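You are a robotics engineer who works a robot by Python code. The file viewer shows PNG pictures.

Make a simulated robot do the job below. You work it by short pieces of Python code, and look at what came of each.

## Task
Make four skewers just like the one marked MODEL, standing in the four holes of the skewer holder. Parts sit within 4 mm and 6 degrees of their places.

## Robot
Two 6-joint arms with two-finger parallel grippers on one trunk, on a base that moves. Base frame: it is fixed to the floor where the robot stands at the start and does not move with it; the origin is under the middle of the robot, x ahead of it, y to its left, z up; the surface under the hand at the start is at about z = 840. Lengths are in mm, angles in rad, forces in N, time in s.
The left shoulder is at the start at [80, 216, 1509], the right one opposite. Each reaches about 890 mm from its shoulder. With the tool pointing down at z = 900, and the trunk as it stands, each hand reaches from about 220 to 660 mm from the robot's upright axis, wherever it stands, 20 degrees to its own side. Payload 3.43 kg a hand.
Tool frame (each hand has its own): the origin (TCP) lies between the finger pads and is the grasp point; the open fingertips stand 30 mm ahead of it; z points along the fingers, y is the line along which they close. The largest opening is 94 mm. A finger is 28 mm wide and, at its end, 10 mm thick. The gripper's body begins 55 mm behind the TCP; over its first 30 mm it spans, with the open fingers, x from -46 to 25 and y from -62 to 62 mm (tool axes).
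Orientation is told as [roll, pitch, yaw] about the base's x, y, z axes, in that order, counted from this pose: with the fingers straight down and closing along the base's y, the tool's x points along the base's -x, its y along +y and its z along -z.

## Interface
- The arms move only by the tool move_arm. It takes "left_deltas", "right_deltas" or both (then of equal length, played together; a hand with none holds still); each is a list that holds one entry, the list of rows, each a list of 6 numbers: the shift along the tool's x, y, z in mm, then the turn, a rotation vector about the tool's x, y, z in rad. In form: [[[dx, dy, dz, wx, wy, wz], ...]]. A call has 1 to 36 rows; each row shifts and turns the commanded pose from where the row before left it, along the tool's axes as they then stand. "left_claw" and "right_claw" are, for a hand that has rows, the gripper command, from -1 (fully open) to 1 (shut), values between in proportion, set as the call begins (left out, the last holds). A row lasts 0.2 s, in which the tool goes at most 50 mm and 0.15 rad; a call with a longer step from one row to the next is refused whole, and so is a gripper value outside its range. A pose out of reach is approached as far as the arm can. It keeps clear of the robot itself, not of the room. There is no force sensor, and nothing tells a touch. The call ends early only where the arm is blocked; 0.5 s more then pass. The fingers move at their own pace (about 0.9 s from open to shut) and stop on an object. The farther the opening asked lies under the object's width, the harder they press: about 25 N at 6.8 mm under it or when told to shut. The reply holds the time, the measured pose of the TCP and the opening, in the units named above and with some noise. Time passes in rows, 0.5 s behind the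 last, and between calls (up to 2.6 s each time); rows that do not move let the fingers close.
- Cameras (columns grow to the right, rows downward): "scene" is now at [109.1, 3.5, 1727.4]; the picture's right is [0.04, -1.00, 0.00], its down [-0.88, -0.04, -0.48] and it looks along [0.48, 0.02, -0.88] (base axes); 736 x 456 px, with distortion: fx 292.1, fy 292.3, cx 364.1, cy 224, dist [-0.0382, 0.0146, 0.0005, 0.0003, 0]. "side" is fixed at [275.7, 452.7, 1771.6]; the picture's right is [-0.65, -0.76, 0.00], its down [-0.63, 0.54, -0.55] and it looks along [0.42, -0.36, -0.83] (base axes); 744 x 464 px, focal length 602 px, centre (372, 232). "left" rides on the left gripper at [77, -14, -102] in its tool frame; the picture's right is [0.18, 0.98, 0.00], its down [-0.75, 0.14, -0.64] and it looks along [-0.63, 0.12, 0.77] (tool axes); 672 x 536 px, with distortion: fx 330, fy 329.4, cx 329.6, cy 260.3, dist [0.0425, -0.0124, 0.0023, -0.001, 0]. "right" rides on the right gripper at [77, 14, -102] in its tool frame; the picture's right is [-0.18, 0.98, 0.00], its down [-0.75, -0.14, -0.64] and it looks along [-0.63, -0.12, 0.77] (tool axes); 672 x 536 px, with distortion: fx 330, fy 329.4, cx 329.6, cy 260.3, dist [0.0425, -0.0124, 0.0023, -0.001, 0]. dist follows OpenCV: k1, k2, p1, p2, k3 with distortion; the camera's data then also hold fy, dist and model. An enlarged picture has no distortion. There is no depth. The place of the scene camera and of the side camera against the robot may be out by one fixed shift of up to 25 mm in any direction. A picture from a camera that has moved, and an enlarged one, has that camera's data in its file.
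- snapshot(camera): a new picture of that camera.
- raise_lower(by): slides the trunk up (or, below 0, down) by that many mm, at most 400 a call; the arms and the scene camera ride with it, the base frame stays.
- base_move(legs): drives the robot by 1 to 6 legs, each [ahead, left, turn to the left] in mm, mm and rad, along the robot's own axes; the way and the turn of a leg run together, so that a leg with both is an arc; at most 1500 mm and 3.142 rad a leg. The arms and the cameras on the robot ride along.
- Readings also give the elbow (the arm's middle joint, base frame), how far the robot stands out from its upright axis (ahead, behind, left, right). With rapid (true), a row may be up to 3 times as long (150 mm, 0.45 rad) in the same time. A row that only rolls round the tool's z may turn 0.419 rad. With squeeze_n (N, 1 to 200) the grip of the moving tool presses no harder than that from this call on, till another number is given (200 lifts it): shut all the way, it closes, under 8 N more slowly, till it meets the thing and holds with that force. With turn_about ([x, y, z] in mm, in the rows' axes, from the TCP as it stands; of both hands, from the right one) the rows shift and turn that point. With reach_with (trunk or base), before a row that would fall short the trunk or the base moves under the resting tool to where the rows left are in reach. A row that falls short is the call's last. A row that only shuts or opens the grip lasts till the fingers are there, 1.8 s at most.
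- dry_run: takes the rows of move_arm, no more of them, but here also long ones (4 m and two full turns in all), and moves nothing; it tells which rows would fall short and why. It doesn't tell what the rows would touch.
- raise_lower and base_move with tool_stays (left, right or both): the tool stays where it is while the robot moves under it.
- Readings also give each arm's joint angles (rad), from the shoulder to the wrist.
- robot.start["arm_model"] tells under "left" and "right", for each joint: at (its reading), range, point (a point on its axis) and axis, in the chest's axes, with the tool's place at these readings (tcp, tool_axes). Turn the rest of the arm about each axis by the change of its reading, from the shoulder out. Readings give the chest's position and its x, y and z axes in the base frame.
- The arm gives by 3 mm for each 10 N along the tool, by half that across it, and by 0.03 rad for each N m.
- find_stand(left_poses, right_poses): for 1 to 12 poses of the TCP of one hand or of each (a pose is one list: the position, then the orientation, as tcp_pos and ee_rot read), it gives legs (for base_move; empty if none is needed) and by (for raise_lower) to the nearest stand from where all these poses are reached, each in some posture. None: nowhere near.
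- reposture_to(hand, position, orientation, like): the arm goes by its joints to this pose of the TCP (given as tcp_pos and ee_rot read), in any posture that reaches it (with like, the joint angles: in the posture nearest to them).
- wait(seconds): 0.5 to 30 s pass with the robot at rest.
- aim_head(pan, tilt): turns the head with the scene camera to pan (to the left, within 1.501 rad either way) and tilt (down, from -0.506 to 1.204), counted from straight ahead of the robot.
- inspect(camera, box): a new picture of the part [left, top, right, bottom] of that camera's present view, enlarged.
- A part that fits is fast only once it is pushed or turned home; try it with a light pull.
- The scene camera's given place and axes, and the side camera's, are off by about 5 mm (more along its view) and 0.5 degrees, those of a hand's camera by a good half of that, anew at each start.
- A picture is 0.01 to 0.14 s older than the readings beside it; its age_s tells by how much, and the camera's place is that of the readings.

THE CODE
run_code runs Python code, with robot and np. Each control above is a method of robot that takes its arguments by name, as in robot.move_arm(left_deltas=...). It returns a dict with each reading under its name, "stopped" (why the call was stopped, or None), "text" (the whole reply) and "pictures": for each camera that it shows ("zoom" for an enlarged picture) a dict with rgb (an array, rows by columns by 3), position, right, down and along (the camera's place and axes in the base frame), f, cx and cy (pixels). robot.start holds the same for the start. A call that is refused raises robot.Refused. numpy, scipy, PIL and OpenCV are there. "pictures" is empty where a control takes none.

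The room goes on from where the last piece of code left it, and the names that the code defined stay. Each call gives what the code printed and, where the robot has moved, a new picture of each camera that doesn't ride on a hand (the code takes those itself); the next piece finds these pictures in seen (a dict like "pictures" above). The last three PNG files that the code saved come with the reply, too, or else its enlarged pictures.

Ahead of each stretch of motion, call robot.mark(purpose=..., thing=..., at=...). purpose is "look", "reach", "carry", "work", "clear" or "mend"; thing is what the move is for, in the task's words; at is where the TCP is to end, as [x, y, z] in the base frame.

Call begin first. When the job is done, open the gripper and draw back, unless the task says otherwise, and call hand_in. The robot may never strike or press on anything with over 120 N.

Request:
begin()

```text
The code runs in /workdir/runs/start0.
t: 0.0
left_tcp_pos: [520.5, 368.0, 1068.5]
left_ee_rot: [-0.001, 0.001, -0.001]
left_opening: 93.9
left_joint angles: [0.332, 0.354, 0.0, 1.625, 0.0, -1.979, -0.332]
left_elbow: [230.8, 266.6, 1184.1]
right_tcp_pos: [632.9, -177.3, 1138.5]
right_ee_rot: [-0.001, 0.001, 0.0]
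right_opening: 93.9
right_joint angles: [-0.068, 0.66, 0.0, 1.342, 0.0, -2.002, 0.068]
right_elbow: [331.3, -200.5, 1246.7]
trunk travel left (down, up): [-840.0, 0.0]
robot x, y, heading: [3.2, -0.3, 0.003]
stands out: [680.0, 332.0, 430.0, 304.0]
chest position: [-0.0, -0.1, 1508.6]
chest axes: [[1.0, 0.0, -0.0003], [0.0, 1.0, 0.0], [0.0003, 0.0, 1.0]]
head pan, tilt: [0.044, 1.072]
at 0 s; pictures: scene, side
```

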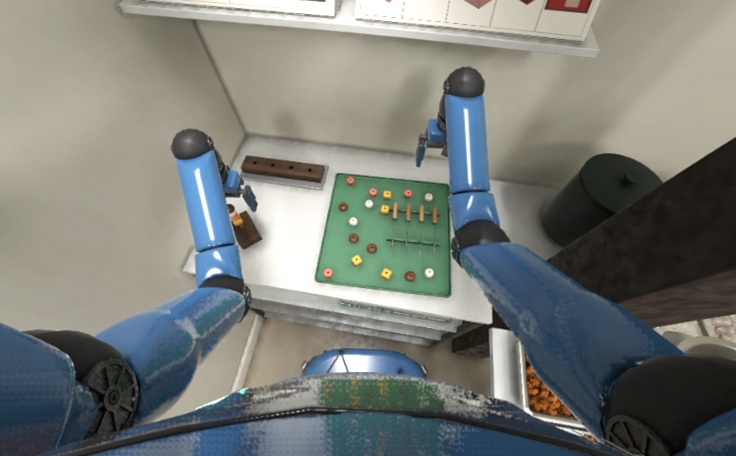

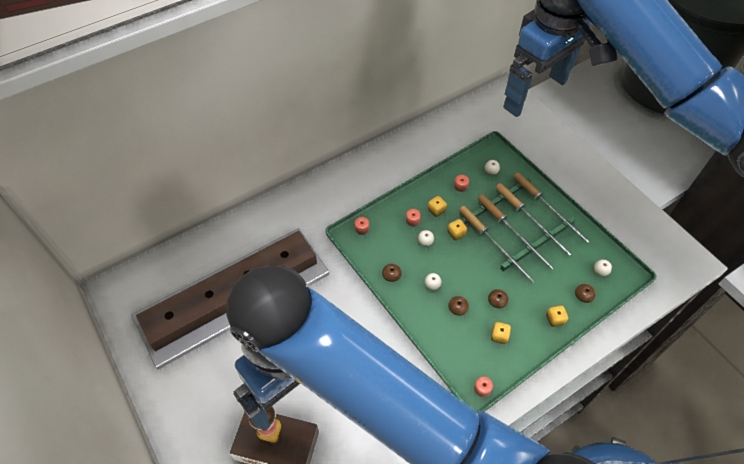

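```python
from PIL import Image
import json
print(robot.start.keys())
print(robot.start['arm_model'])
def save(p,name):
    Image.fromarray(p['rgb']).save(name)
a=robot.inspect(camera='scene',box=[200,180,290,260]); save(a['pictures']['zoom'],'a.png')
b=robot.snapshot(camera='left'); save(b['pictures']['left'],'b.png')
c=robot.snapshot(camera='right'); save(c['pictures']['right'],'c.png')
print({k:v for k,v in b['pictures']['left'].items() if k!='rgb'})
print(a['text'])
```

```text
dict_keys(['stopped', 'text', 't', 'left_tcp_pos', 'left_ee_rot', 'left_opening', 'left_joint angles', 'left_elbow', 'right_tcp_pos', 'right_ee_rot', 'right_opening', 'right_joint angles', 'right_elbow', 'trunk travel left (down, up)', 'robot x, y, heading', 'stands out', 'chest position', 'chest axes', 'head pan, tilt', 'pictures', 'arm_model'])
{'left': {'at': [0.33214, 0.35448, 0.0, 1.6242, 0.0, -1.97868, -0.33214], 'range': [[-1.8675, 1.8675], [-1.15192, 2.16421], [0.0, 0.0], [0.03491, 2.56563], [-2.86234, 2.86234], [-2.00713, 2.00713], [-3.00197, 3.00197]], 'point': [[79.5, 215.6, 102.1], [79.6, 215.6, 0.2], [115.3, 227.9, -101.7], [231.4, 267.9, -326.8], [333.5, 303.1, -320.4], [520.8, 367.8, -234.7], [520.9, 367.8, -304.7]], 'axis': [[-0.0003, 0.0, 1.0], [0.3261, -0.9453, 0.0001], [0.0, 0.0, 0.0], [0.3261, -0.9453, 0.0001], [-0.8677, -0.2993, -0.3969], [0.3261, -0.9453, 0.0], [-0.0003, -0.0001, 1.0]], 'slides': [False, False, False, False, False, False, False], 'tcp': [520.9, 367.8, -439.7], 'tool_axes': [[-1.0, 0.0, -0.0003], [0.0, 1.0, 0.0001], [0.0003, 0.0001, -1.0]]}, 'right': {'at': [-0.06877, 0.65956, 0.0, 1.34233, 0.0, -2.00189, 0.06894], 'range': [[-1.8675, 1.8675], [-1.15192, 2.16421], [0.0, 0.0], [0.03491, 2.56563], [-2.86234, 2.86234], [-2.00713, 2.00713], [-3.00197, 3.00197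]], 'point': [[79.5, -215.7, 102.1], [79.6, -215.7, 0.2], [146.1, -211.1, -85.7], [330.4, -198.4, -263.4], [437.9, -191.0, -254.6], [633.6, -177.5, -164.2], [633.6, -177.5, -234.2]], 'axis': [[0.0003, 0.0, -1.0], [0.0688, -0.9976, 0.0], [0.0, 0.0, 0.0], [0.0688, -0.9976, 0.0], [0.9062, 0.0624, 0.4182], [0.0687, -0.9976, 0.0], [0.0004, 0.0, -1.0]], 'slides': [False, False, False, False, False, False, False], 'tcp': [633.7, -177.5, -369.2], 'tool_axes': [[-1.0, 0.0001, -0.0004], [0.0001, 1.0, 0.0], [0.0004, 0.0, -1.0]]}}
{'position': array([ 443.6,  354.4, 1170. ]), 'right': array([-0.1831,  0.9831,  0.    ]), 'down': array([0.7528, 0.1403, 0.6432]), 'along': array([ 0.6323,  0.1178, -0.7657]), 'f': 330.0, 'cx': 329.6, 'cy': 260.3, 'fy': 329.4, 'dist': array([ 0.0425, -0.0124,  0.0023, -0.001 ,  0.    ]), 'model': 'radial', 'age_s': 0.024}
5.62 times; it has an f, cx and cy of its own
at 0 s; pictures: a.png, b.png, c.png
```

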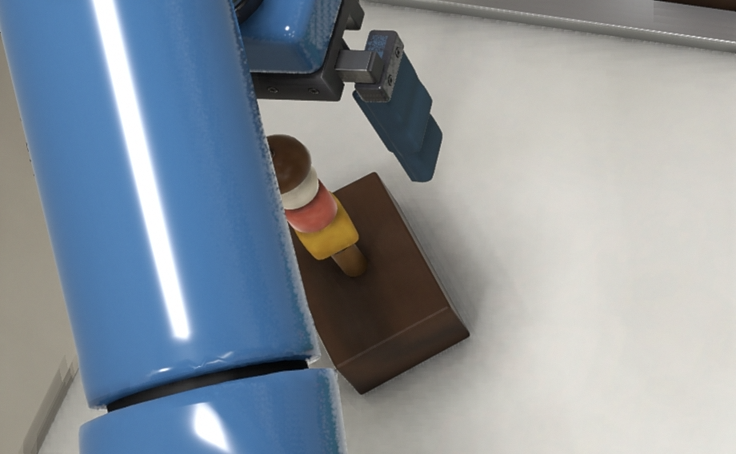

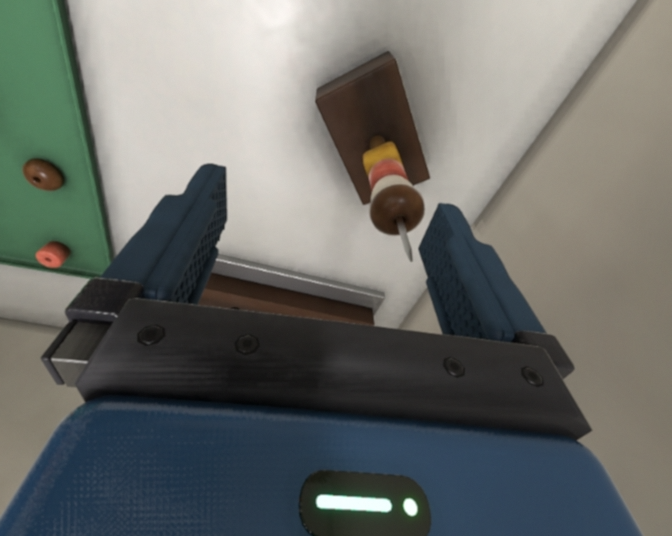

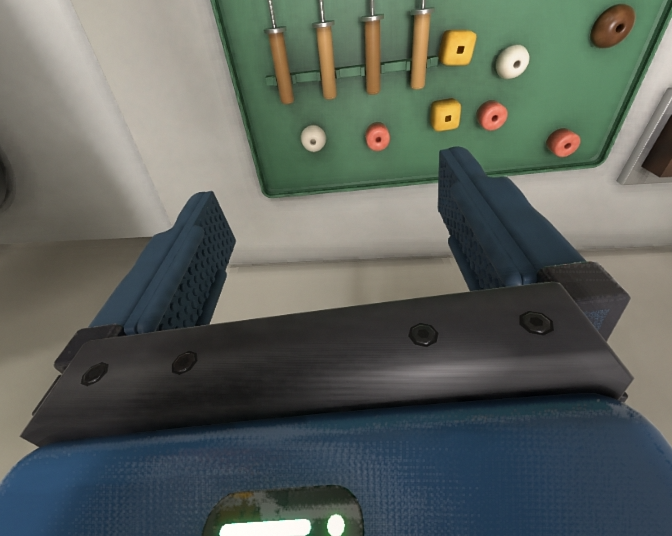

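```python
Z={}
def zoom(cam,box,name):
    r=robot.inspect(camera=cam,box=box); p=r['pictures']['zoom']; Z[name]=p; save(p,name+'.png'); return p
zoom('left',[300,40,500,280],'lm0')
zoom('side',[215,375,345,464],'sm0')
zoom('side',[320,120,670,420],'st0')
```

```text
at 0 s; pictures: lm0.png, sm0.png, st0.png
```

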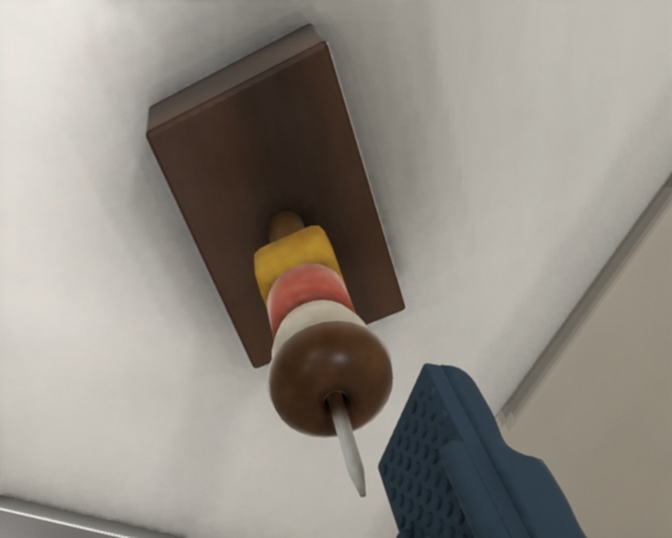

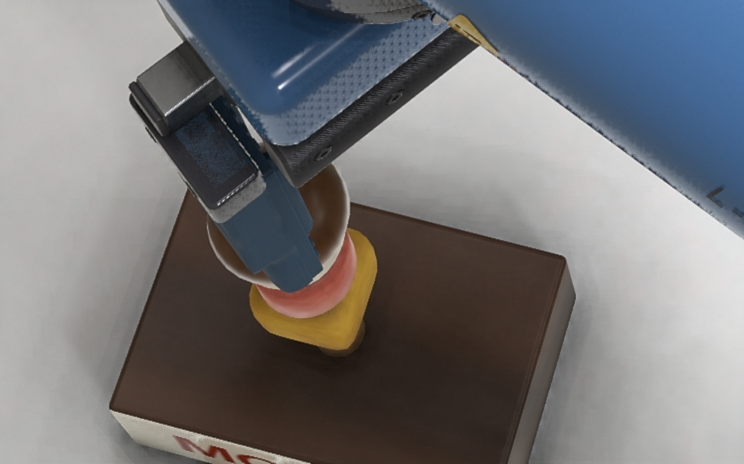

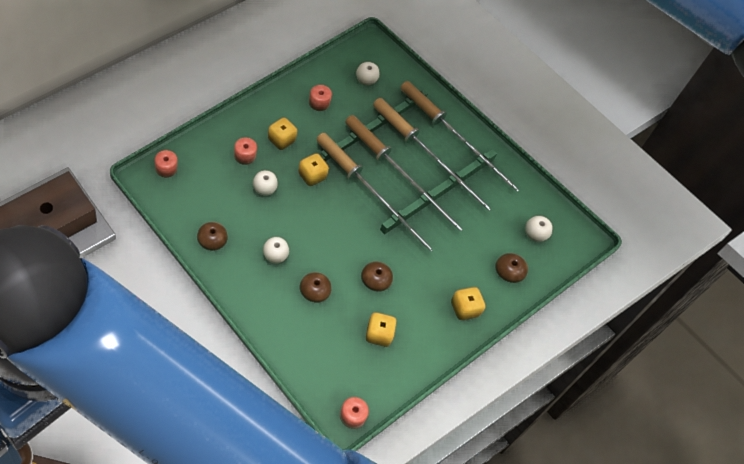

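```python
zoom('scene',[230,140,340,210],'ch0')
zoom('scene',[305,165,465,305],'ct0')
zoom('side',[120,215,340,375],'sh0')
```

```text
at 0 s; pictures: ch0.png, ct0.png, sh0.png
```

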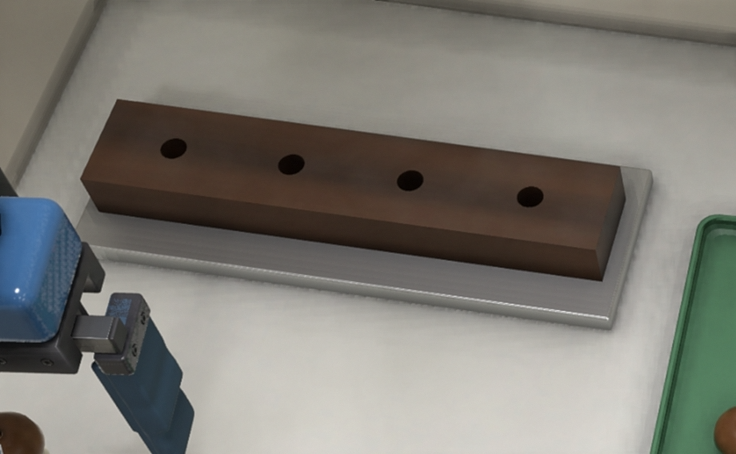

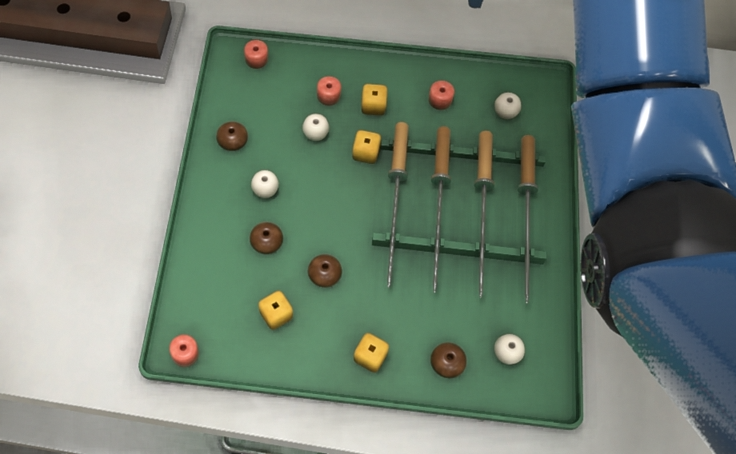

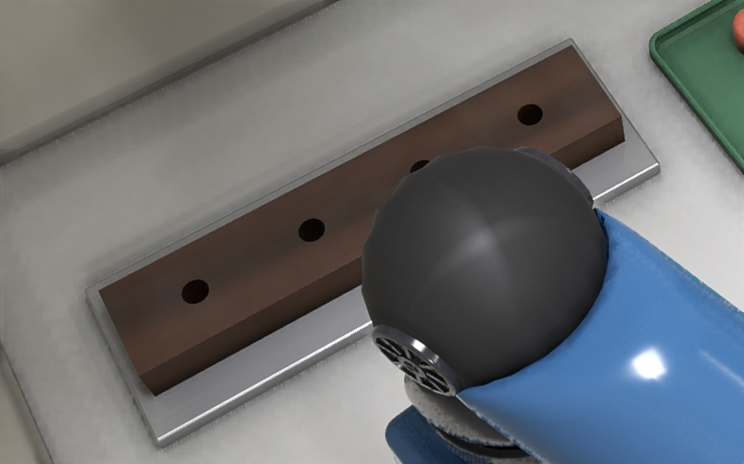

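```python
zoom('right',[250,0,450,160],'r0')
zoom('right',[420,0,650,170],'r1')
zoom('side',[450,165,600,290],'s1')
```

```text
at 0 s; pictures: r0.png, r1.png, s1.png
```

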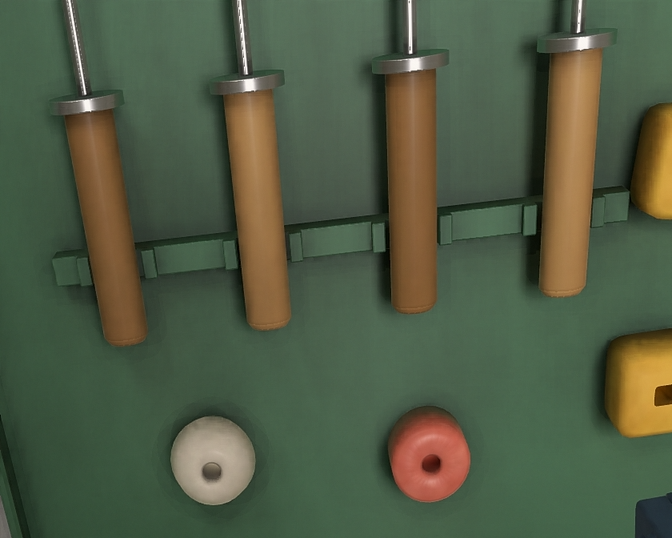

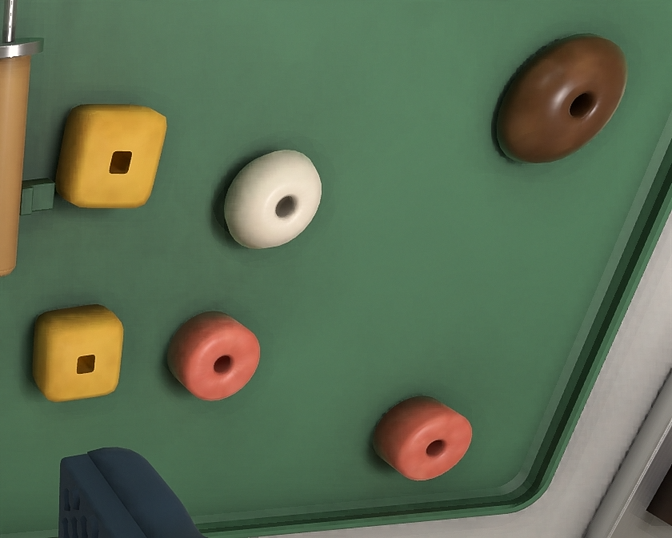

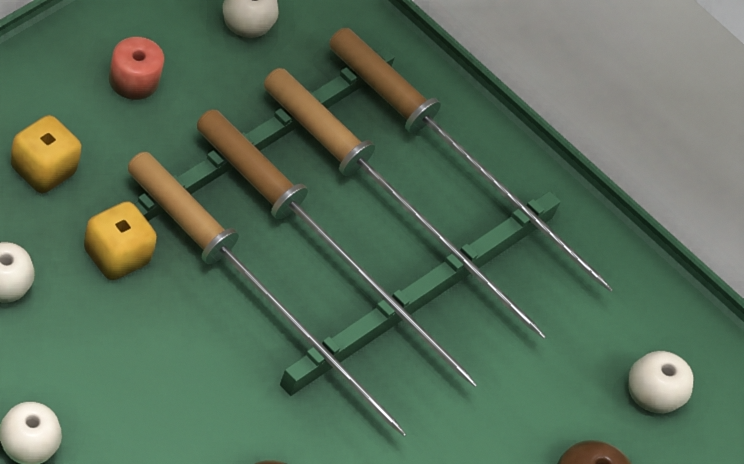

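```python
import cv2
from scipy.spatial.transform import Rotation as Rot
from scipy.optimize import least_squares
np.set_printoptions(precision=2,suppress=True,linewidth=160)
def camR(p): return np.array([p['right'],p['down'],p['along']],float).T
def ray(p,uv):
    fy=p.get('fy',p['f'])
    if p.get('dist') is not None and np.any(np.array(p['dist'])!=0):
        K=np.array([[p['f'],0,p['cx']],[0,fy,p['cy']],[0,0,1.]])
        xy=cv2.undistortPoints(np.array([[uv]],float),K,np.array(p['dist'],float))[0,0]
    else: xy=np.array([(uv[0]-p['cx'])/p['f'],(uv[1]-p['cy'])/fy])
    d=camR(p)@np.array([xy[0],xy[1],1.]); return np.array(p['position'],float),d/np.linalg.norm(d)
def proj(p,X):
    X=np.atleast_2d(np.array(X,float)); q=(X-np.array(p['position']))@camR(p)
    fy=p.get('fy',p['f']); x=q[:,0]/q[:,2]; y=q[:,1]/q[:,2]
    if p.get('dist') is not None:
        k1,k2,p1,p2,k3=p['dist']; r2=x*x+y*y; s=1+k1*r2+k2*r2**2+k3*r2**3
        x,y=x*s+2*p1*x*y+p2*(r2+2*x*x), y*s+p1*(r2+2*y*y)+2*p2*x*y
    return np.c_[x*p['f']+p['cx'],y*fy+p['cy']]
def onz(p,uv,z):
    o,d=ray(p,uv); return o+d*(z-o[2])/d[2]
def tri(obs):
    A=np.zeros((3,3));b=np.zeros(3); rs=[ray(p,uv) for p,uv in obs]
    for o,d in rs:
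        M=np.eye(3)-np.outer(d,d);A+=M;b+=M@o
    X=np.linalg.solve(A,b); return X,[round(float(np.linalg.norm(np.cross(X-o,d))),1) for o,d in rs]
for k in ['ct0','st0','r0']: print(k,{a:b for a,b in Z[k].items() if a!='rgb'})
# hole tops: scene ct0, side st0
P={'R1':((256,48),(166,157)),'R2':((329,85),(246,146)),'R3':((442,89),(321,91)),'R4':((183,348),(355,409)),
'Y1':((374.5,93),(283.5,127.5)),'Y2':((367,141),(314.5,164)),'Y3':((275.5,305),(383,324.5)),'Y4':((371.5,349.5),(471,298.5)),
'W1':((509,100),(369.5,66)),'W2':((315,121),(265.5,176)),'W3':((264,179),(276.5,243.5)),'W4':((511,345),(542,222.5)),
'B1':((231,130),(212,230)),'B2':((265.5,232.5),(316.5,281.5)),'B3':((324.5,266.5),(378.5,270)),'B4':((450,357),(514,262))}
for k,(a,b) in P.items(): print(k,*tri([(Z['ct0'],a),(Z['st0'],b)]))
print('H', *tri([(Z['ch0'],(173.5,148)),(Z['sh0'],(194.5,291.5))]))
print('H', *tri([(Z['ch0'],(291,164)),(Z['sh0'],(311.5,229.5))]))
print('H', *tri([(Z['ch0'],(530,196.5)),(Z['sh0'],(530,114.5))]))
print('W1',*tri([(Z['ct0'],P['W1'][0]),(Z['st0'],P['W1'][1]),(Z['r0'],(211.5,471))]))
print('R3',*tri([(Z['ct0'],P['R3'][0]),(Z['st0'],P['R3'][1]),(Z['r0'],(431,463))]))
print('B1',*tri([(Z['ct0'],P['B1'][0]),(Z['st0'],P['B1'][1]),(Z['r1'],(583,104))]))
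```

```text
ct0 {'position': array([ 109.1,    3.5, 1727.4]), 'right': array([ 0.04, -1.  ,  0.  ]), 'down': array([-0.88, -0.04, -0.48]), 'along': array([ 0.48,  0.02, -0.88]), 'f': 942.8, 'cx': 299.8, 'cy': 191.5, 'age_s': 0.03}
st0 {'position': array([ 275.7,  452.7, 1771.6]), 'right': array([-0.65, -0.76,  0.  ]), 'down': array([-0.63,  0.54, -0.55]), 'along': array([ 0.42, -0.36, -0.83]), 'f': 931.7, 'cx': 181.8, 'cy': 173.2, 'age_s': 0.102}
r0 {'position': array([ 557.3, -163.7, 1240. ]), 'right': array([ 0.18,  0.98, -0.  ]), 'down': array([ 0.75, -0.14,  0.64]), 'along': array([ 0.63, -0.12, -0.77]), 'f': 1115.2, 'cx': 267.4, 'cy': 871.4, 'age_s': 0.042}
R1 [741.16  77.89 896.91] [2.9, 2.9]
R2 [695.24  -3.11 895.38] [1.8, 1.8]
R3 [ 694.42 -123.92  897.66] [2.5, 2.5]
R4 [399.06 124.07 886.02] [2.7, 2.7]
Y1 [684.18 -51.66 899.59] [1.9, 1.9]
Y2 [625.78 -44.43 896.76] [1.9, 1.9]
Y3 [441.83  40.25 893.19] [1.7, 1.7]
Y4 [402.3  -50.97 892.61] [2.0, 2.0]
W1 [ 681.85 -193.97  900.42] [2.8, 2.8]
W2 [648.64   9.88 897.51] [2.9, 2.9]
W3 [578.8   59.02 894.49] [3.2, 3.2]
W4 [ 411.15 -179.51  895.03] [1.8, 1.8]
B1 [639.28  97.92 888.37] [2.7, 2.7]
B2 [521.69  54.54 886.43] [2.5, 2.5]
B3 [488.12  -5.34 885.95] [3.0, 3.0]
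B4 [ 401.45 -124.67  883.79] [2.2, 2.2]
H [791.86 428.66 912.43] [3.2, 3.2]
H [783.14 360.54 912.47] [3.1, 3.1]
H [766.69 224.69 910.9 ] [2.6, 2.6]
W1 [ 683.42 -199.51  893.93] [5.2, 3.9, 6.3]
R3 [ 697.95 -130.83  886.4 ] [6.4, 4.1, 7.6]
B1 [644.66  93.41 871.7 ] [7.3, 4.9, 7.3]
at 0 s; pictures: none, as the robot has not moved
```

```python
np.set_printoptions(precision=4,suppress=True,linewidth=160)
for i in range(4):
    r=robot.snapshot(camera='right'); p=r['pictures']['right']; print(p['position'],p['right'],p['down'],p['along'],list(r.keys()) if i==0 else '')
for k in ['ct0','st0','lm0']: print(k,{a:b for a,b in Z[k].items() if a!='rgb'})
zoom('left',[0,130,160,290],'l1')
zoom('left',[200,200,460,360],'l2')
zoom('left',[355,170,445,270],'l3')
```

```text
[ 557.3 -163.7 1240. ] [ 0.1839  0.9829 -0.0004] [ 0.7535 -0.1408  0.6422] [ 0.6312 -0.1184 -0.7665] ['stopped', 'text', 'taken', 'pictures']
[ 557.3 -163.7 1240. ] [ 0.1839  0.9829 -0.0004] [ 0.7535 -0.1408  0.6422] [ 0.6312 -0.1184 -0.7665] 
[ 557.3 -163.7 1240. ] [ 0.1839  0.9829 -0.0004] [ 0.7535 -0.1408  0.6422] [ 0.6312 -0.1184 -0.7665] 
[ 557.3 -163.7 1240. ] [ 0.1839  0.9829 -0.0004] [ 0.7535 -0.1408  0.6422] [ 0.6312 -0.1184 -0.7665] 
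ct0 {'position': array([ 109.1,    3.5, 1727.4]), 'right': array([ 0.0434, -0.9991,  0.    ]), 'down': array([-0.8773, -0.0381, -0.4784]), 'along': array([ 0.478 ,  0.0207, -0.8781]), 'f': 942.8, 'cx': 299.8, 'cy': 191.5, 'age_s': 0.03}
st0 {'position': array([ 275.7,  452.7, 1771.6]), 'right': array([-0.6494, -0.7605,  0.    ]), 'down': array([-0.6342,  0.5416, -0.5517]), 'along': array([ 0.4196, -0.3583, -0.834 ]), 'f': 931.7, 'cx': 181.8, 'cy': 173.2, 'age_s': 0.102}
lm0 {'position': array([ 443.6,  354.4, 1170. ]), 'right': array([-0.1831,  0.9831,  0.    ]), 'down': array([0.7528, 0.1403, 0.6432]), 'along': array([ 0.6323,  0.1178, -0.7657]), 'f': 746.1, 'cx': 178.4, 'cy': 492.9, 'age_s': 0.024}
at 0 s; pictures: l1.png, l2.png, l3.png
```

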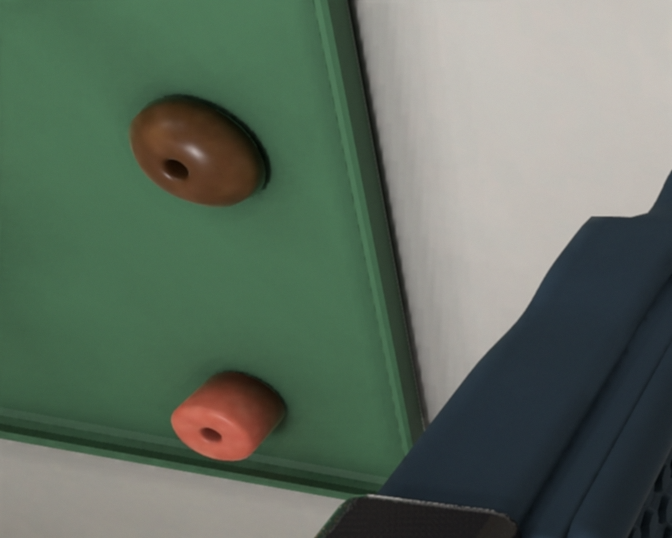

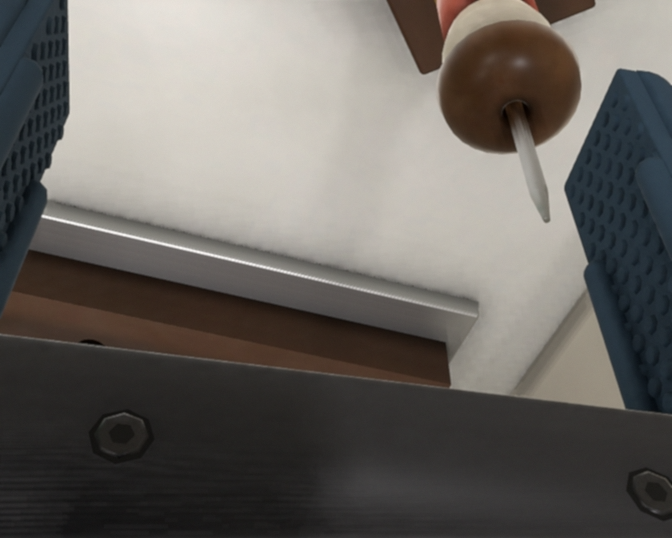

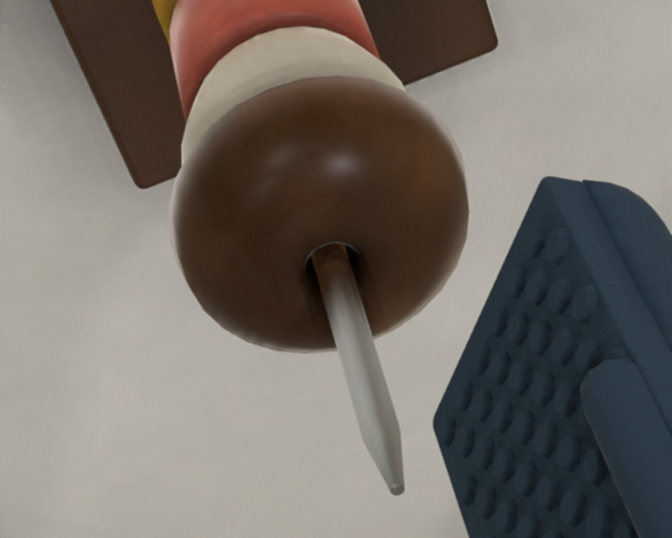

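```python
np.set_printoptions(precision=1,suppress=True,linewidth=160)
Z['a']=a if False else robot.inspect(camera='scene',box=[200,180,290,260])['pictures']['zoom']
CAM={'ct0':'scene','ch0':'scene','a':'scene','st0':'side','sh0':'side','sm0':'side','s1':'side','r0':'right','r1':'right','l1':'left','l2':'left','l3':'left','lm0':'left'}
OBS=[]
for k,(a_,b_) in P.items(): OBS+= [(k,'ct0',a_),(k,'st0',b_)]
OBS+=[('H1','ch0',(173.5,148)),('H1','sh0',(194.5,291.5)),('H2','ch0',(291,164)),('H2','sh0',(311.5,229.5)),('H4','ch0',(530,196.5)),('H4','sh0',(530,114.5)),
('W1','r0',(211.5,471)),('R3','r0',(431,463)),('B1','r1',(583,104)),('W2','r1',(286,206)),('Y2','r1',(120.5,162)),('Y1','r1',(86,364)),('R2','r1',(223,364)),('R1','r1',(436,448)),
('B1','l1',(175.5,169)),('R1','l1',(210.5,434.5)),
('R3','s1',(139,55.5)),('Y1','s1',(47.5,139)),('Y2','s1',(123,226)),('W4','s1',(669,370)),('W3','s1',(32.5,421.5)),
# model stand top corners
('Ma','a',(375,172)),('Ma','sm0',(192,187)) if False else ('Ma','lm0',(254,367)),
('Mb','a',(448,306)),('Mb','lm0',(147,135)),('Mb','sm0',(566,258)),
('Mc','a',(337,370)),('Mc','lm0',(326,42)),
('Md','lm0',(405,308)),('Md','sm0',(110,408)),
# holder plate near-left top corner
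('Pl','sh0',(160,441)),('Pl','l2',(478,316)),
('Pr','sh0',(659,165)),('Pr','ch0',(611,319)),
('Bnl','ch0',(81,180)),('Bnl','sh0',(141,376)),('Bfl','ch0',(118,99)),('Bfl','sh0',(99,290)),('Bfr','ch0',(620,166)),('Bfr','sh0',(570,45)),('Bnr','ch0',(597,250)),('Bnr','sh0',(622,117)),
('Bnlb','ch0',(100,212)),('Bnlb','sh0',(156,395)),('Bnlb','l2',(446,342)),('Bnrb','ch0',(603,280)),('Bnrb','sh0',(624,141)),
('T1','ct0',(389.5,288)),('T1','s1',(404.5,434.5)),('T2','ct0',(435.5,293.5)),('T2','s1',(475.5,385.5)),('T3','ct0',(481.5,298)),('T3','s1',(544.5,337)),('T4','ct0',(527,303)),('T4','s1',(612,290.5)),
]
def corrected(p,c):
    q=dict(p); R=camR(p); q['position']=np.array(p['position'])+R@c[:3]; R2=R@Rot.from_rotvec(c[3:]).as_matrix()
    q['right'],q['down'],q['along']=R2.T; return q
names=sorted({o[0] for o in OBS}); cams=['scene','side','left','right']
X0={n:tri([(Z[i],uv) for m,i,uv in OBS if m==n])[0] for n in names}
Rsc=camR(Z['ct0']);Rsd=camR(Z['st0'])
def res(x):
    C={c:x[6*i:6*i+6] for i,c in enumerate(cams)}; sh=x[24:27]; Xs=x[27:].reshape(-1,3); r=[]
    cp={i:corrected(Z[i],C[CAM[i]]) for i in CAM}
    for n,i,uv in OBS: r+=list((proj(cp[i],Xs[names.index(n)])[0]-uv)/1.0)
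    for c,R in (('scene',Rsc),('side',Rsd)):
        r+=list((C[c][:3]-R.T@sh)/np.array([3,3,5]))+list(C[c][3:]/0.006)
    for c in ('left','right'): r+=list(C[c][:3]/np.array([1.7,1.7,3]))+list(C[c][3:]/0.0035)
    r+=list(sh/14)
    for grp in 'RYWB':
        zs=np.array([Xs[names.index(grp+str(j))][2] for j in (1,2,3,4)]); r+=list((zs-zs.mean())/0.5)
    for grp in (['H1','H2','H4','Bnl','Bfl','Bfr','Bnr'],['Ma','Mb','Mc','Md'],['T1','T2','T3','T4'],['Pl','Pr','Bnlb','Bnrb']):
        zs=np.array([Xs[names.index(n)][2] for n in grp]); r+=list((zs-zs.mean())/0.5)
    return np.array(r)
x0=np.r_[np.zeros(27),np.concatenate([X0[n] for n in names])]
s=least_squares(res,x0,loss='soft_l1',x_scale='jac')
C={c:s.x[6*i:6*i+6] for i,c in enumerate(cams)}; XS=dict(zip(names,s.x[27:].reshape(-1,3)))
for c in cams: print(c,C[c][:3],np.degrees(C[c][3:])*10)
print(s.x[24:27]); r=res(s.x); print(np.abs(r[:2*len(OBS)]).max(),r[:2*len(OBS)].std())
for j,o in enumerate(OBS):
    if np.abs(r[2*j:2*j+2]).max()>1.5: print(o,r[2*j:2*j+2])
for n in names: print(n,XS[n])
```

```text
scene [1.3 0.4 5.2] [-3.3  3.5  3.3]
side [-0.1  0.4  1.5] [-4.3 -1.  -0.6]
left [-0.1 -1.3 -5.4] [ 1.  -1.  -0.7]
right [0.6 1.2 3.4] [-1.2 -0.4  1.2]
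[ 1.2 -0.9 -2.9]
1.797917491485748 0.5194853136427557
('R1', 'st0', (166, 157)) [0.4 1.6]
('R3', 'st0', (321, 91)) [0.4 1.5]
('W3', 'st0', (276.5, 243.5)) [0.5 1.6]
('Mb', 'a', (448, 306)) [1.1 1.8]
('Pr', 'sh0', (659, 165)) [ 0.4 -1.8]
B1 [646.1  92.8 860.8]
B2 [526.   49.5 860.8]
B3 [491.3 -11.3 860.8]
B4 [ 402.  -132.2  860.7]
Bfl [844.2 472.6 878.6]
Bfr [805.4 174.  878.5]
Bnl [783.6 480.  878.6]
Bnlb [784.9 480.5 848.1]
Bnr [744.8 180.8 878.5]
Bnrb [746.4 181.3 848.1]
H1 [808.9 432.3 878.6]
H2 [799.6 362.1 878.7]
H4 [781.1 222.3 878.7]
Ma [603.9 418.5 876.6]
Mb [515.5 355.5 876.8]
Mc [475.  411.1 876.5]
Md [564.  475.3 876.5]
Pl [760.4 492.  848.2]
Pr [719.9 174.6 847.9]
R1 [751.8  72.5 866.4]
R2 [704.8 -10.8 866.2]
R3 [ 703.5 -135.   866.2]
R4 [399.7 121.4 866.2]
T1 [470.7 -75.4 859.5]
T2 [ 466.5 -120.4  859.5]
T3 [ 462.7 -165.6  859.5]
T4 [ 458.5 -210.3  859.6]
W1 [ 691.6 -207.2  868.6]
W2 [656.3   2.2 868.5]
W3 [583.9  54.3 868.5]
W4 [ 412.  -189.4  868.6]
Y1 [694.1 -60.5 870.1]
Y2 [633.  -52.2 870. ]
Y3 [443.9  35.5 870. ]
Y4 [403.1 -57.1 870. ]
at 0 s; pictures: 021_zoom.png
```

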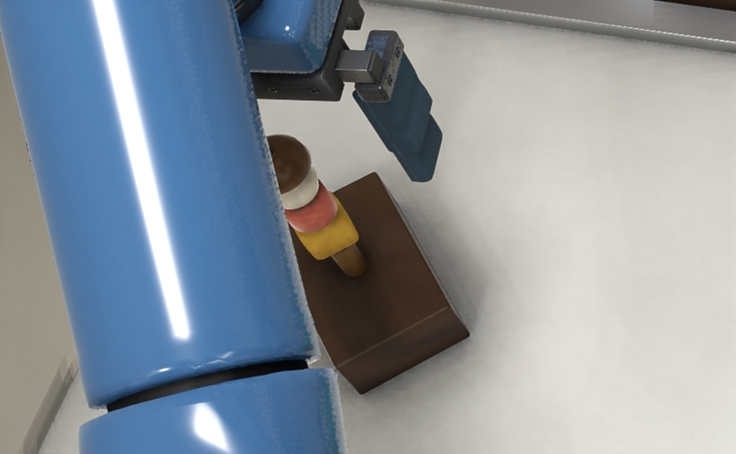

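```python
def cz(n): return corrected(Z[n],C[CAM[n]])
def zoom(cam,box,name):
    r=robot.inspect(camera=cam,box=box); p=r['pictures']['zoom']; Z[name]=p; CAM[name]=cam; save(p,name+'.png'); return p
def snap(cam,name):
    r=robot.snapshot(camera=cam); p=r['pictures'][cam]; Z[name]=p; CAM[name]=cam; save(p,name+'.png'); return p
def size(n,uv1,uv2,z): return round(float(np.linalg.norm(onz(cz(n),uv1,z)-onz(cz(n),uv2,z))),1)
print('white',size('r0',(171,460),(255,460),856),'red',size('r0',(388,458),(470,458),860))
print('handle',size('r0',(388,180),(437,180),859.5),size('r0',(228,150),(278,146),859.5),'guard',size('r0',(372,66),(449,60),859.5),'rod',size('r0',(405.5,20),(416.5,20),859.5))
print('red hole',size('r0',(421,463),(441,463),866),'yellow hole',size('r1',(110,162),(131,162),870),'yellow',size('r1',(35,360),(123,358),862))
print('hole',size('ch0',(517,196.5),(543,196.5),878.6),size('sh0',(181.5,291.5),(207.5,291.5),878.6))
for nm,uv in dict(b4=(126,341),b3=(268,325),b2=(414,308),b1=(562,291),g4=(87,100),g3=(247,79),g2=(411,60),g1=(577,39)).items(): print(nm,onz(cz('r0'),uv,859.5))
sc=snap('scene','scene0'); sd=snap('side','side0')
for nm,uv in dict(backleft=(246,134),frontleft=(181,270),frontright=(491,322),backright=(490,180)).items(): print(nm,onz(cz('scene0'),uv,840))
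for nm,uv in dict(backleft=(81,279),frontright=(727,269),fl=(160,463),br=(520,66)).items(): print(nm,onz(cz('side0'),uv,840))
zoom('scene',[100,0,620,140],'shelf')
zoom('scene',[420,100,736,400],'rightside')
zoom('side',[480,0,640,130],'rgrip')
```

```text
white 28.7 red 27.7
handle 14.3 14.4 guard 21.2 rod 3.0
red hole 6.7 yellow hole 6.7 yellow 31.8
hole 14.8 14.5
b4 [ 649.4 -225.9  859.5]
b3 [ 653.1 -180.8  859.5]
b2 [ 656.8 -135.2  859.5]
b1 [660.5 -89.9 859.5]
g4 [ 586.3 -219.9  859.5]
g3 [ 589.9 -174.8  859.5]
g2 [ 594.1 -129.6  859.5]
g1 [597.9 -84.7 859.5]
backleft [991.3 522.  840. ]
frontleft [397.3 596.4 840. ]
frontright [ 273.2 -366.8  840. ]
backright [ 790.9 -450.5  840. ]
backleft [993.8 513.1 840. ]
frontright [ 270.7 -367.1  840. ]
fl [630.9 562.2 840. ]
br [ 860.9 -480.1  840. ]
at 0 s; pictures: shelf.png, rightside.png, rgrip.png
```

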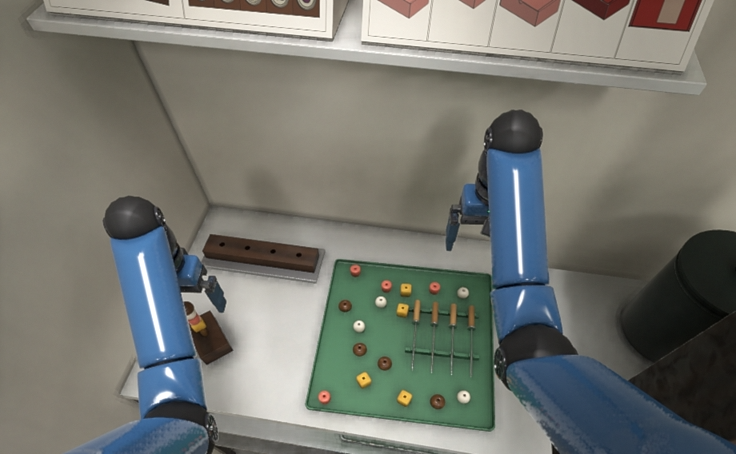

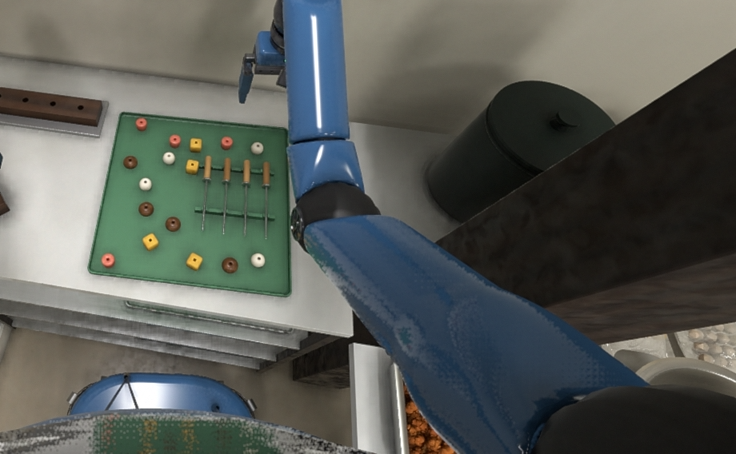

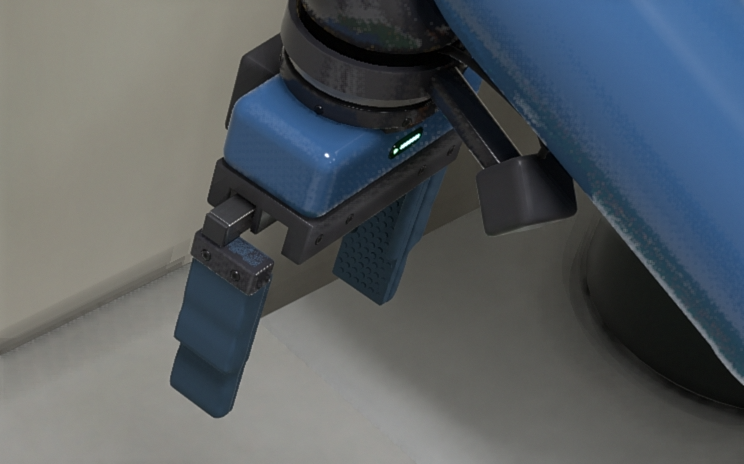

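```python
AM=robot.start['arm_model']
R0=np.diag([-1.,1,-1])
def rpy2R(r): return Rot.from_euler('xyz',r).as_matrix()@R0
def R2rpy(R): return Rot.from_matrix(R@R0.T).as_euler('xyz')
def fk(hand,q,chest):
    m=AM[hand]; R=np.eye(3); t=np.zeros(3); pts=[]
    for i in range(7):
        p=np.array(m['point'][i]); ax=np.array(m['axis'][i]); pts.append(R@p+t+chest)
        if i==2: continue
        Ri=Rot.from_rotvec(ax/np.linalg.norm(ax)*(q[i]-m['at'][i])).as_matrix()
        t=t+R@(p-Ri@p); R=R@Ri
    return R@np.array(m['tcp'])+t+chest, R@np.array(m['tool_axes']).T, np.array(pts)
JI=[0,1,3,4,5,6]
def ik(hand,p,R,q0,chest):
    m=AM[hand]; q=np.array(q0,float)
    for it in range(60):
        pp,RR,pts=fk(hand,q,chest); e=np.r_[p-pp,200*Rot.from_matrix(R@RR.T).as_rotvec()]
        if np.linalg.norm(e)<0.02: break
        J=[];Rc=np.eye(3)
        for i in JI:
            ax=np.array(m['axis'][i]);ax=ax/np.linalg.norm(ax); w=Rc@ax
            J.append(np.r_[np.cross(w,pp-pts[i]),200*w]); Rc=Rc@Rot.from_rotvec(ax*(q[i]-m['at'][i])).as_matrix()
        J=np.array(J).T; dq=np.linalg.solve(J.T@J+25*np.eye(6),J.T@e); dq*=min(1,0.3/np.abs(dq).max()); q[JI]+=dq
    return q,np.linalg.norm(e)
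def toolR(az,th):
    "camera on top; tool leans th deg from straight down, pointing toward azimuth az"
    a_,t_=np.radians([az,th]); h=np.array([np.cos(a_),np.sin(a_),0]); z=h*np.sin(t_)+np.array([0,0,-np.cos(t_)]); x=h*np.cos(t_)+np.array([0,0,np.sin(t_)])
    return np.c_[x,np.cross(z,x),z]
def toolRu(az,th):
    "camera underneath"
    return toolR(az,th)@np.diag([-1.,-1,1])
# model tip
mc=np.mean([XS[k] for k in ('Ma','Mb','Mc','Md')],0); print('model centre',mc)
for nm,n,uv in (('tip','l3',(397,490)),('brown top','l3',(333,266))):
    o,d=ray(cz(n),uv); t=np.dot(mc[:2]-o[:2],d[:2])/np.dot(d[:2],d[:2]); print(nm,o+t*d)
# shelf: front top edge
for z in (1350,1400,1450,1500):
    print(z,[onz(cz('scene0'),uv,z) for uv in ((120,4),(598,51))],[onz(cz('side0'),uv,z) for uv in ((0,88),(240,0))])
for uv in ((452,338),(452,355),(488,355)): print('pillar',onz(cz('scene0'),uv,0))
for z in (800,900): print('cart',onz(cz('scene0'),(489,329),z),onz(cz('scene0'),(492,397),z))
for z in (200,300): print('base',[onz(cz('scene0'),uv,z) for uv in ((364,349),(303,368),(426,370))])
# finger outline in tool frame
pl=Z['l3']; o,d=ray(pl,(436,422)); Rt=rpy2R([0,0,0]); tcp=np.array(pl['position'])-Rt@np.array([77,-14,-102])
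for uv in ((436,422),(546,178)):
    o,d=ray(pl,uv); o=Rt.T@(o-tcp); d=Rt.T@d; print(o+d*(47-o[1])/d[1])
```

```text
model centre [539.6 415.1 876.6]
tip [ 539.7  414.9 1042.4]
brown top [ 539.6  415.  1003. ]
1350 [array([ 921.6,  649.5, 1350. ]), array([ 764.3, -492.7, 1350. ])] [array([ 851.5,  445.1, 1350. ]), array([ 813.9,  188. , 1350. ])]
1400 [array([ 812.8,  562.7, 1400. ]), array([ 676.7, -426.2, 1400. ])] [array([ 783.,  446., 1400.]), array([ 749.9,  219.4, 1400. ])]
1450 [array([ 704.1,  475.8, 1450. ]), array([ 589.1, -359.8, 1450. ])] [array([ 714.6,  446.8, 1450. ]), array([ 685.9,  250.9, 1450. ])]
1500 [array([ 595.4,  389. , 1500. ]), array([ 501.5, -293.4, 1500. ])] [array([ 646.1,  447.7, 1500. ]), array([ 621.9,  282.4, 1500. ])]
pillar [ 334.2 -484.6    0. ]
pillar [ 246.3 -475.8    0. ]
pillar [ 251.8 -673.2    0. ]
cart [ 259.7 -374.   800. ] [  79.4 -353.9  800. ]
cart [ 243.6 -333.2  900. ] [  82.8 -315.3  900. ]
base [array([243.9,   3.6, 200. ]), array([149.4, 288. , 200. ]), array([ 161.6, -291.1,  200. ])]
base [array([235.2,   3.5, 300. ]), array([146.9, 269.2, 300. ]), array([ 158.3, -271.8,  300. ])]
[-12.9  47.   25.5]
[12.8 47.  25.7]
at 0 s; pictures: none, as the robot has not moved
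```

```python
np.set_printoptions(precision=2,suppress=True,linewidth=170)
XS['H3']=(XS['H2']+XS['H4'])/2
def ikall(hand,p,R,chest,n=14):
    m=AM[hand]; out=[]; rng=np.random.default_rng(0); lo,hi=np.array(m['range']).T
    for k in range(n):
        q0=np.array([rng.uniform(-.8,.3),0.5,0,1.2,rng.uniform(-2.5,2.5),rng.uniform(-1.8,1.8),rng.uniform(-3,3)])
        q,e=ik(hand,p,R,q0,chest); q=(q+np.pi)%(2*np.pi)-np.pi
        if e<0.1 and np.all(q>=lo-1e-6) and np.all(q<=hi+1e-6) and not any(np.abs(q-o).max()<0.05 for o in out): out.append(q)
    return out
ch=np.array([0,-0.1,1280.])
def show(nm,pt,R,off):
    p=pt-R@np.array(off); s=ikall('left',p,R,ch)
    print(nm,p.round(0),*[ '\n    '+str(q[JI])+' elbow '+str(fk('left',q,ch)[2][3].round(0))+' wrist '+str(fk('left',q,ch)[2][5].round(0)) for q in s if q[5]<0])
show('sk4',np.array([610,-222,875.]),toolRu(-4.4,25),[0,0,0])
show('sk1',np.array([620,-87,875.]),toolRu(-4.4,25),[0,0,0])
for h,az in (('H1',45),('H2',45),('H3',40),('H4',35),('H4',-20)): show(h+' ins',XS[h]+[0,0,15],toolR(az,65),[-5,0,14])
for h in ('H1','H4'):
    for z in (925,1065): show(h+' pc',np.r_[XS[h][:2],z],toolR(-7.5,35),[-5,0,20])
for k,az in (('W4',-75),('B4',-70),('Y4',-70),('Y4',-115),('R4',-45),('Y3',-62),('W1',-55),('R1',-35),('Y1',-95),('Y2',-95)): show(k,np.r_[XS[k][:2],856],toolR(az,35),[-5,0,20])
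```

```text
sk4 [ 610. -222.  875.] 
    [-0.77  0.86  0.79 -0.28 -1.32  0.72] elbow [ 294.    7. 1072.] wrist [ 524. -215. 1061.]
sk1 [620. -87. 875.] 
    [-0.58  0.58  1.31 -0.2  -1.5   0.47] elbow [271.  91. 997.] wrist [ 534.  -80. 1061.]
H1 ins [801. 425. 904.] 
    [ 0.13  0.78  0.72 -0.97 -0.73 -2.  ] elbow [ 358.  252. 1048.] wrist [670. 294. 991.]
H2 ins [792. 355. 904.] 
    [ 0.01  0.71  0.86 -0.98 -0.86 -1.98] elbow [ 343.  219. 1029.] wrist [661. 223. 991.]
H3 ins [782. 285. 904.] 
    [-0.09  0.63  1.   -0.95 -0.91 -2.03] elbow [ 322.  194. 1009.] wrist [640. 166. 991.]
H4 ins [772. 216. 904.] 
    [-0.19  0.59  1.08 -0.94 -0.94 -2.05] elbow [307. 171. 999.] wrist [620. 110. 991.]
H4 ins [771. 226. 904.] 
    [ 0.14  0.49  1.24  0.67 -0.76  2.4 ] elbow [280. 244. 978.] wrist [596. 289. 991.]
H1 pc [802. 433. 944.] 
    [ 0.37  1.03  0.62  0.31 -1.12  2.58] elbow [ 387.  334. 1124.] wrist [ 685.  449. 1112.]
H1 pc [ 802.  433. 1084.] 
    [ 0.37  1.13  0.86  0.28 -1.44  2.68] elbow [ 400.  339. 1158.] wrist [ 685.  449. 1252.]
H4 pc [774. 223. 944.] 
    [ 0.04  0.72  1.21  0.1  -1.33  2.98] elbow [ 347.  226. 1034.] wrist [ 657.  239. 1112.]
H4 pc [ 774.  223. 1084.]
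W4 [ 410. -182.  875.] 
    [-0.76  0.21  1.82  0.31 -1.5   2.65] elbow [161. 138. 934.] wrist [ 380.  -69. 1043.]
B4 [ 400. -125.  875.] 
    [-0.69  0.08  1.99  0.3  -1.53  2.68] elbow [131. 173. 922.] wrist [ 359.  -15. 1043.]
Y4 [401. -50. 875.] 
    [-0.5  -0.03  2.12  0.39 -1.6   2.54] elbow [103. 202. 917.] wrist [ 360.   60. 1043.]
Y4 [406. -50. 875.] 
    [-0.4   0.2   1.84  0.67 -1.97  1.83] elbow [180. 173. 932.] wrist [ 456.   56. 1043.]
R4 [394. 127. 875.] 
    [-0.02 -0.28  2.36  0.41 -1.6   2.49] elbow [ 16. 217. 922.] wrist [ 311.  210. 1043.]
Y3 [440.  42. 875.] 
    [-0.22 -0.05  2.14  0.45 -1.66  2.42] elbow [ 99. 211. 916.] wrist [ 385.  146. 1043.]
W1 [ 687. -201.  875.] 
    [-0.54  0.93  0.6   0.29 -0.98  2.62] elbow [ 348.   56. 1092.] wrist [ 620. -105. 1043.]
R1 [746.  77. 875.] 
    [-0.12  0.67  1.08  0.29 -1.22  2.63] elbow [ 333.  184. 1020.] wrist [ 649.  144. 1043.]
Y1 [695. -53. 875.]
Y2 [634. -45. 875.] 
    [-0.25  0.7   1.03  0.6  -1.61  1.8 ] elbow [ 334.  151. 1028.] wrist [ 644.   72. 1043.]
at 0 s; pictures: none, as the robot has not moved
```

```python
from scipy.interpolate import CubicSpline, PchipInterpolator
def Rz(a): return Rot.from_euler('z',a,degrees=True).as_matrix()
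def oriR(o): return toolR(o[0],o[1])@Rz(o[2])      # o = azimuth, lean, roll (roll 0: camera on top)
S={'last':robot.start}
CMD={h:np.r_[np.array(AM[h]['tcp'])+np.array(robot.start['chest position']),0,0,180.] for h in ('left','right')}
def curve(vias,blend=40,n=600):
    "polyline in (x,y,z,az,lean,roll) with rounded corners"
    V=np.array(vias,float); W=np.array([1,1,1,5.5,5.5,5.5]); pts=[V[0]]
    bl=np.broadcast_to(blend,(len(V),)) if np.isscalar(blend) else np.r_[0,blend,0]
    for i in range(1,len(V)-1):
        la=np.linalg.norm((V[i]-V[i-1])*W); lb=np.linalg.norm((V[i+1]-V[i])*W)
        fa=min(bl[i]/la,0.5 if i>1 else 0.8); fb=min(bl[i]*3/lb if lb>la else bl[i]/lb,0.5 if i<len(V)-2 else 0.8)
        if la>lb: fa=min(bl[i]*3/la,0.5 if i>1 else 0.8)
        A=V[i]+(V[i-1]-V[i])*fa; B=V[i]+(V[i+1]-V[i])*fb
        pts+=list(np.linspace(pts[-1],A,60)[1:])
        t=np.linspace(0,1,40)[1:,None]; pts+=list((1-t)**2*A+2*t*(1-t)*V[i]+t**2*B)
    pts+=list(np.linspace(pts[-1],V[-1],60)[1:]); return np.array(pts)
def timed(pts,v=42,w=0.135,N=None,ramp=2.0):
    Rs=[oriR(p[3:]) for p in pts]
    d=np.linalg.norm(np.diff(pts[:,:3],axis=0),axis=1)/v
    a=np.array([Rot.from_matrix(Rs[i].T@Rs[i+1]).magnitude() for i in range(len(pts)-1)])/w
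    s=np.r_[0,np.cumsum((d**4+a**4)**.25+1e-9)]; L=s[-1]
    if N is None: N=max(1,int(np.ceil(L+min(ramp,1+L))))
    tt=np.linspace(0,N,400); rp=min(ramp,N/2); vel=np.minimum(1,np.minimum(tt,N-tt)/rp)+1e-6
    u=np.r_[0,np.cumsum((vel[1:]+vel[:-1])/2)]; u=u/u[-1]*L
    si=np.interp(np.arange(N+1),tt,u)
    return np.array([np.interp(si,s,pts[:,k]) for k in range(6)]).T
def rows_of(path):
    rows=[]
    for a,b in zip(path[:-1],path[1:]):
        Ra,Rb=oriR(a[3:]),oriR(b[3:]); rows.append([float(x) for x in np.r_[Ra.T@(b[:3]-a[:3]),Rot.from_matrix(Ra.T@Rb).as_rotvec()]])
    return rows
def track(hand,path,q=None,chest=None,verbose=True):
    q=np.array(S['last'][hand+'_joint angles'] if q is None else q,float); chest=np.array(S['last']['chest position'] if chest is None else chest)
    lo,hi=np.array(AM[hand]['range']).T; Q=[];E=[]
    for p in path:
        q,e=ik(hand,p[:3],oriR(p[3:]),q,chest); Q.append(q.copy());E.append(e)
    Q=np.array(Q); mar=np.minimum(Q-lo,hi-Q)[:,JI].min(0)
    if verbose: print(hand,'rows',len(path)-1,'ik err %.2f'%max(E),'limit margin',mar,'max dq %.2f'%np.abs(np.diff(Q,axis=0)).max(),'end',Q[-1][JI])
    return Q
for z in (1000,1300): print('pillar edge',onz(cz('scene0'),(600,228),z),onz(cz('scene0'),(700,163),z))
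print(proj(cz('scene0'),[[334,-485,z] for z in (0,800,1000,1200,1300)]),proj(cz('scene0'),[[246,-476,z] for z in (0,800,1000,1200,1300)]))
L0=CMD['left'].copy()
pl=curve([L0,L0+[-8,-45,6,0,2,0],[600,-222,1180,-4.4,25,180]],blend=25)
pr=curve([CMD['right'],[335,-335,1195,-25,27,180]])
pL=timed(pl); pR=timed(pr,N=len(pL)-1)
track('left',pL);Q=track('right',pR); print(fk('right',Q[-1],np.array([0,0,1280]))[2])
print(pL[:4])
r=robot.dry_run(left_deltas=[rows_of(pL)],right_deltas=[rows_of(pR)]); print(r['text'])
```

```text
pillar edge [ 511.56 -657.53 1000.  ] [  766.45 -1073.88  1000.  ]
pillar edge [ 345.38 -383.6  1300.  ] [ 494.46 -627.1  1300.  ]
[[452.1  338.02]
 [520.23 305.38]
 [557.23 287.46]
 [616.93 258.5 ]
 [663.44 236.15]] [[452.06 355.05]
 [523.35 334.69]
 [563.35 323.11]
 [630.06 303.86]
 [684.23 288.63]]
left rows 17 ik err 0.02 limit margin [1.09 1.31 0.74 2.59 0.01 2.34] max dq 0.14 end [-0.78  0.86  1.03 -0.28 -1.55  0.66]
right rows 17 ik err 0.00 limit margin [ 1.43  0.96 -0.12  2.82 -0.14  2.89] max dq 0.13 end [ 0.44 -0.19  2.69  0.   -2.03 -0.  ]
[[  79.5  -215.7  1382.1 ]
 [  79.59 -215.73 1280.2 ]
 [  61.16 -207.1  1173.39]
 [  51.09 -202.37  917.3 ]
 [ 133.2  -240.72  976.27]
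 [ 250.64 -295.56 1149.05]
 [ 279.42 -308.98 1086.67]]
[[ 520.9   367.7  1068.9     0.      0.    180.  ]
 [ 519.14  357.82 1070.22    0.      0.44  180.  ]
 [ 515.99  328.04 1074.57   -0.05    1.75  180.  ]
 [ 519.04  288.34 1081.64   -0.29    3.45  180.  ]]
left hand would fall short: row 14, 15, 16, 17 (row 14: the arm would meet the other arm; short by 14.0 mm and 0.017 rad; the last pose is in reach with the trunk moved by -250.0 mm; with reach_with the robot looks for a place from which the rows are in reach)
right hand would fall short: row 2, 3, 4, 5, 6, 7, 8, 9, 10, 11, 12, 13, 14, 15, 16 (row 2: joint 5 at its end (1 is at the shoulder); short by 16.0 mm and 0.035 rad; no clear posture reaches the last pose from here; it does with the base -71.0 mm ahead and 71.0 to the left; with reach_with the robot looks for a place from which the rows are in reach)
at 0 s; pictures: scene, side
```

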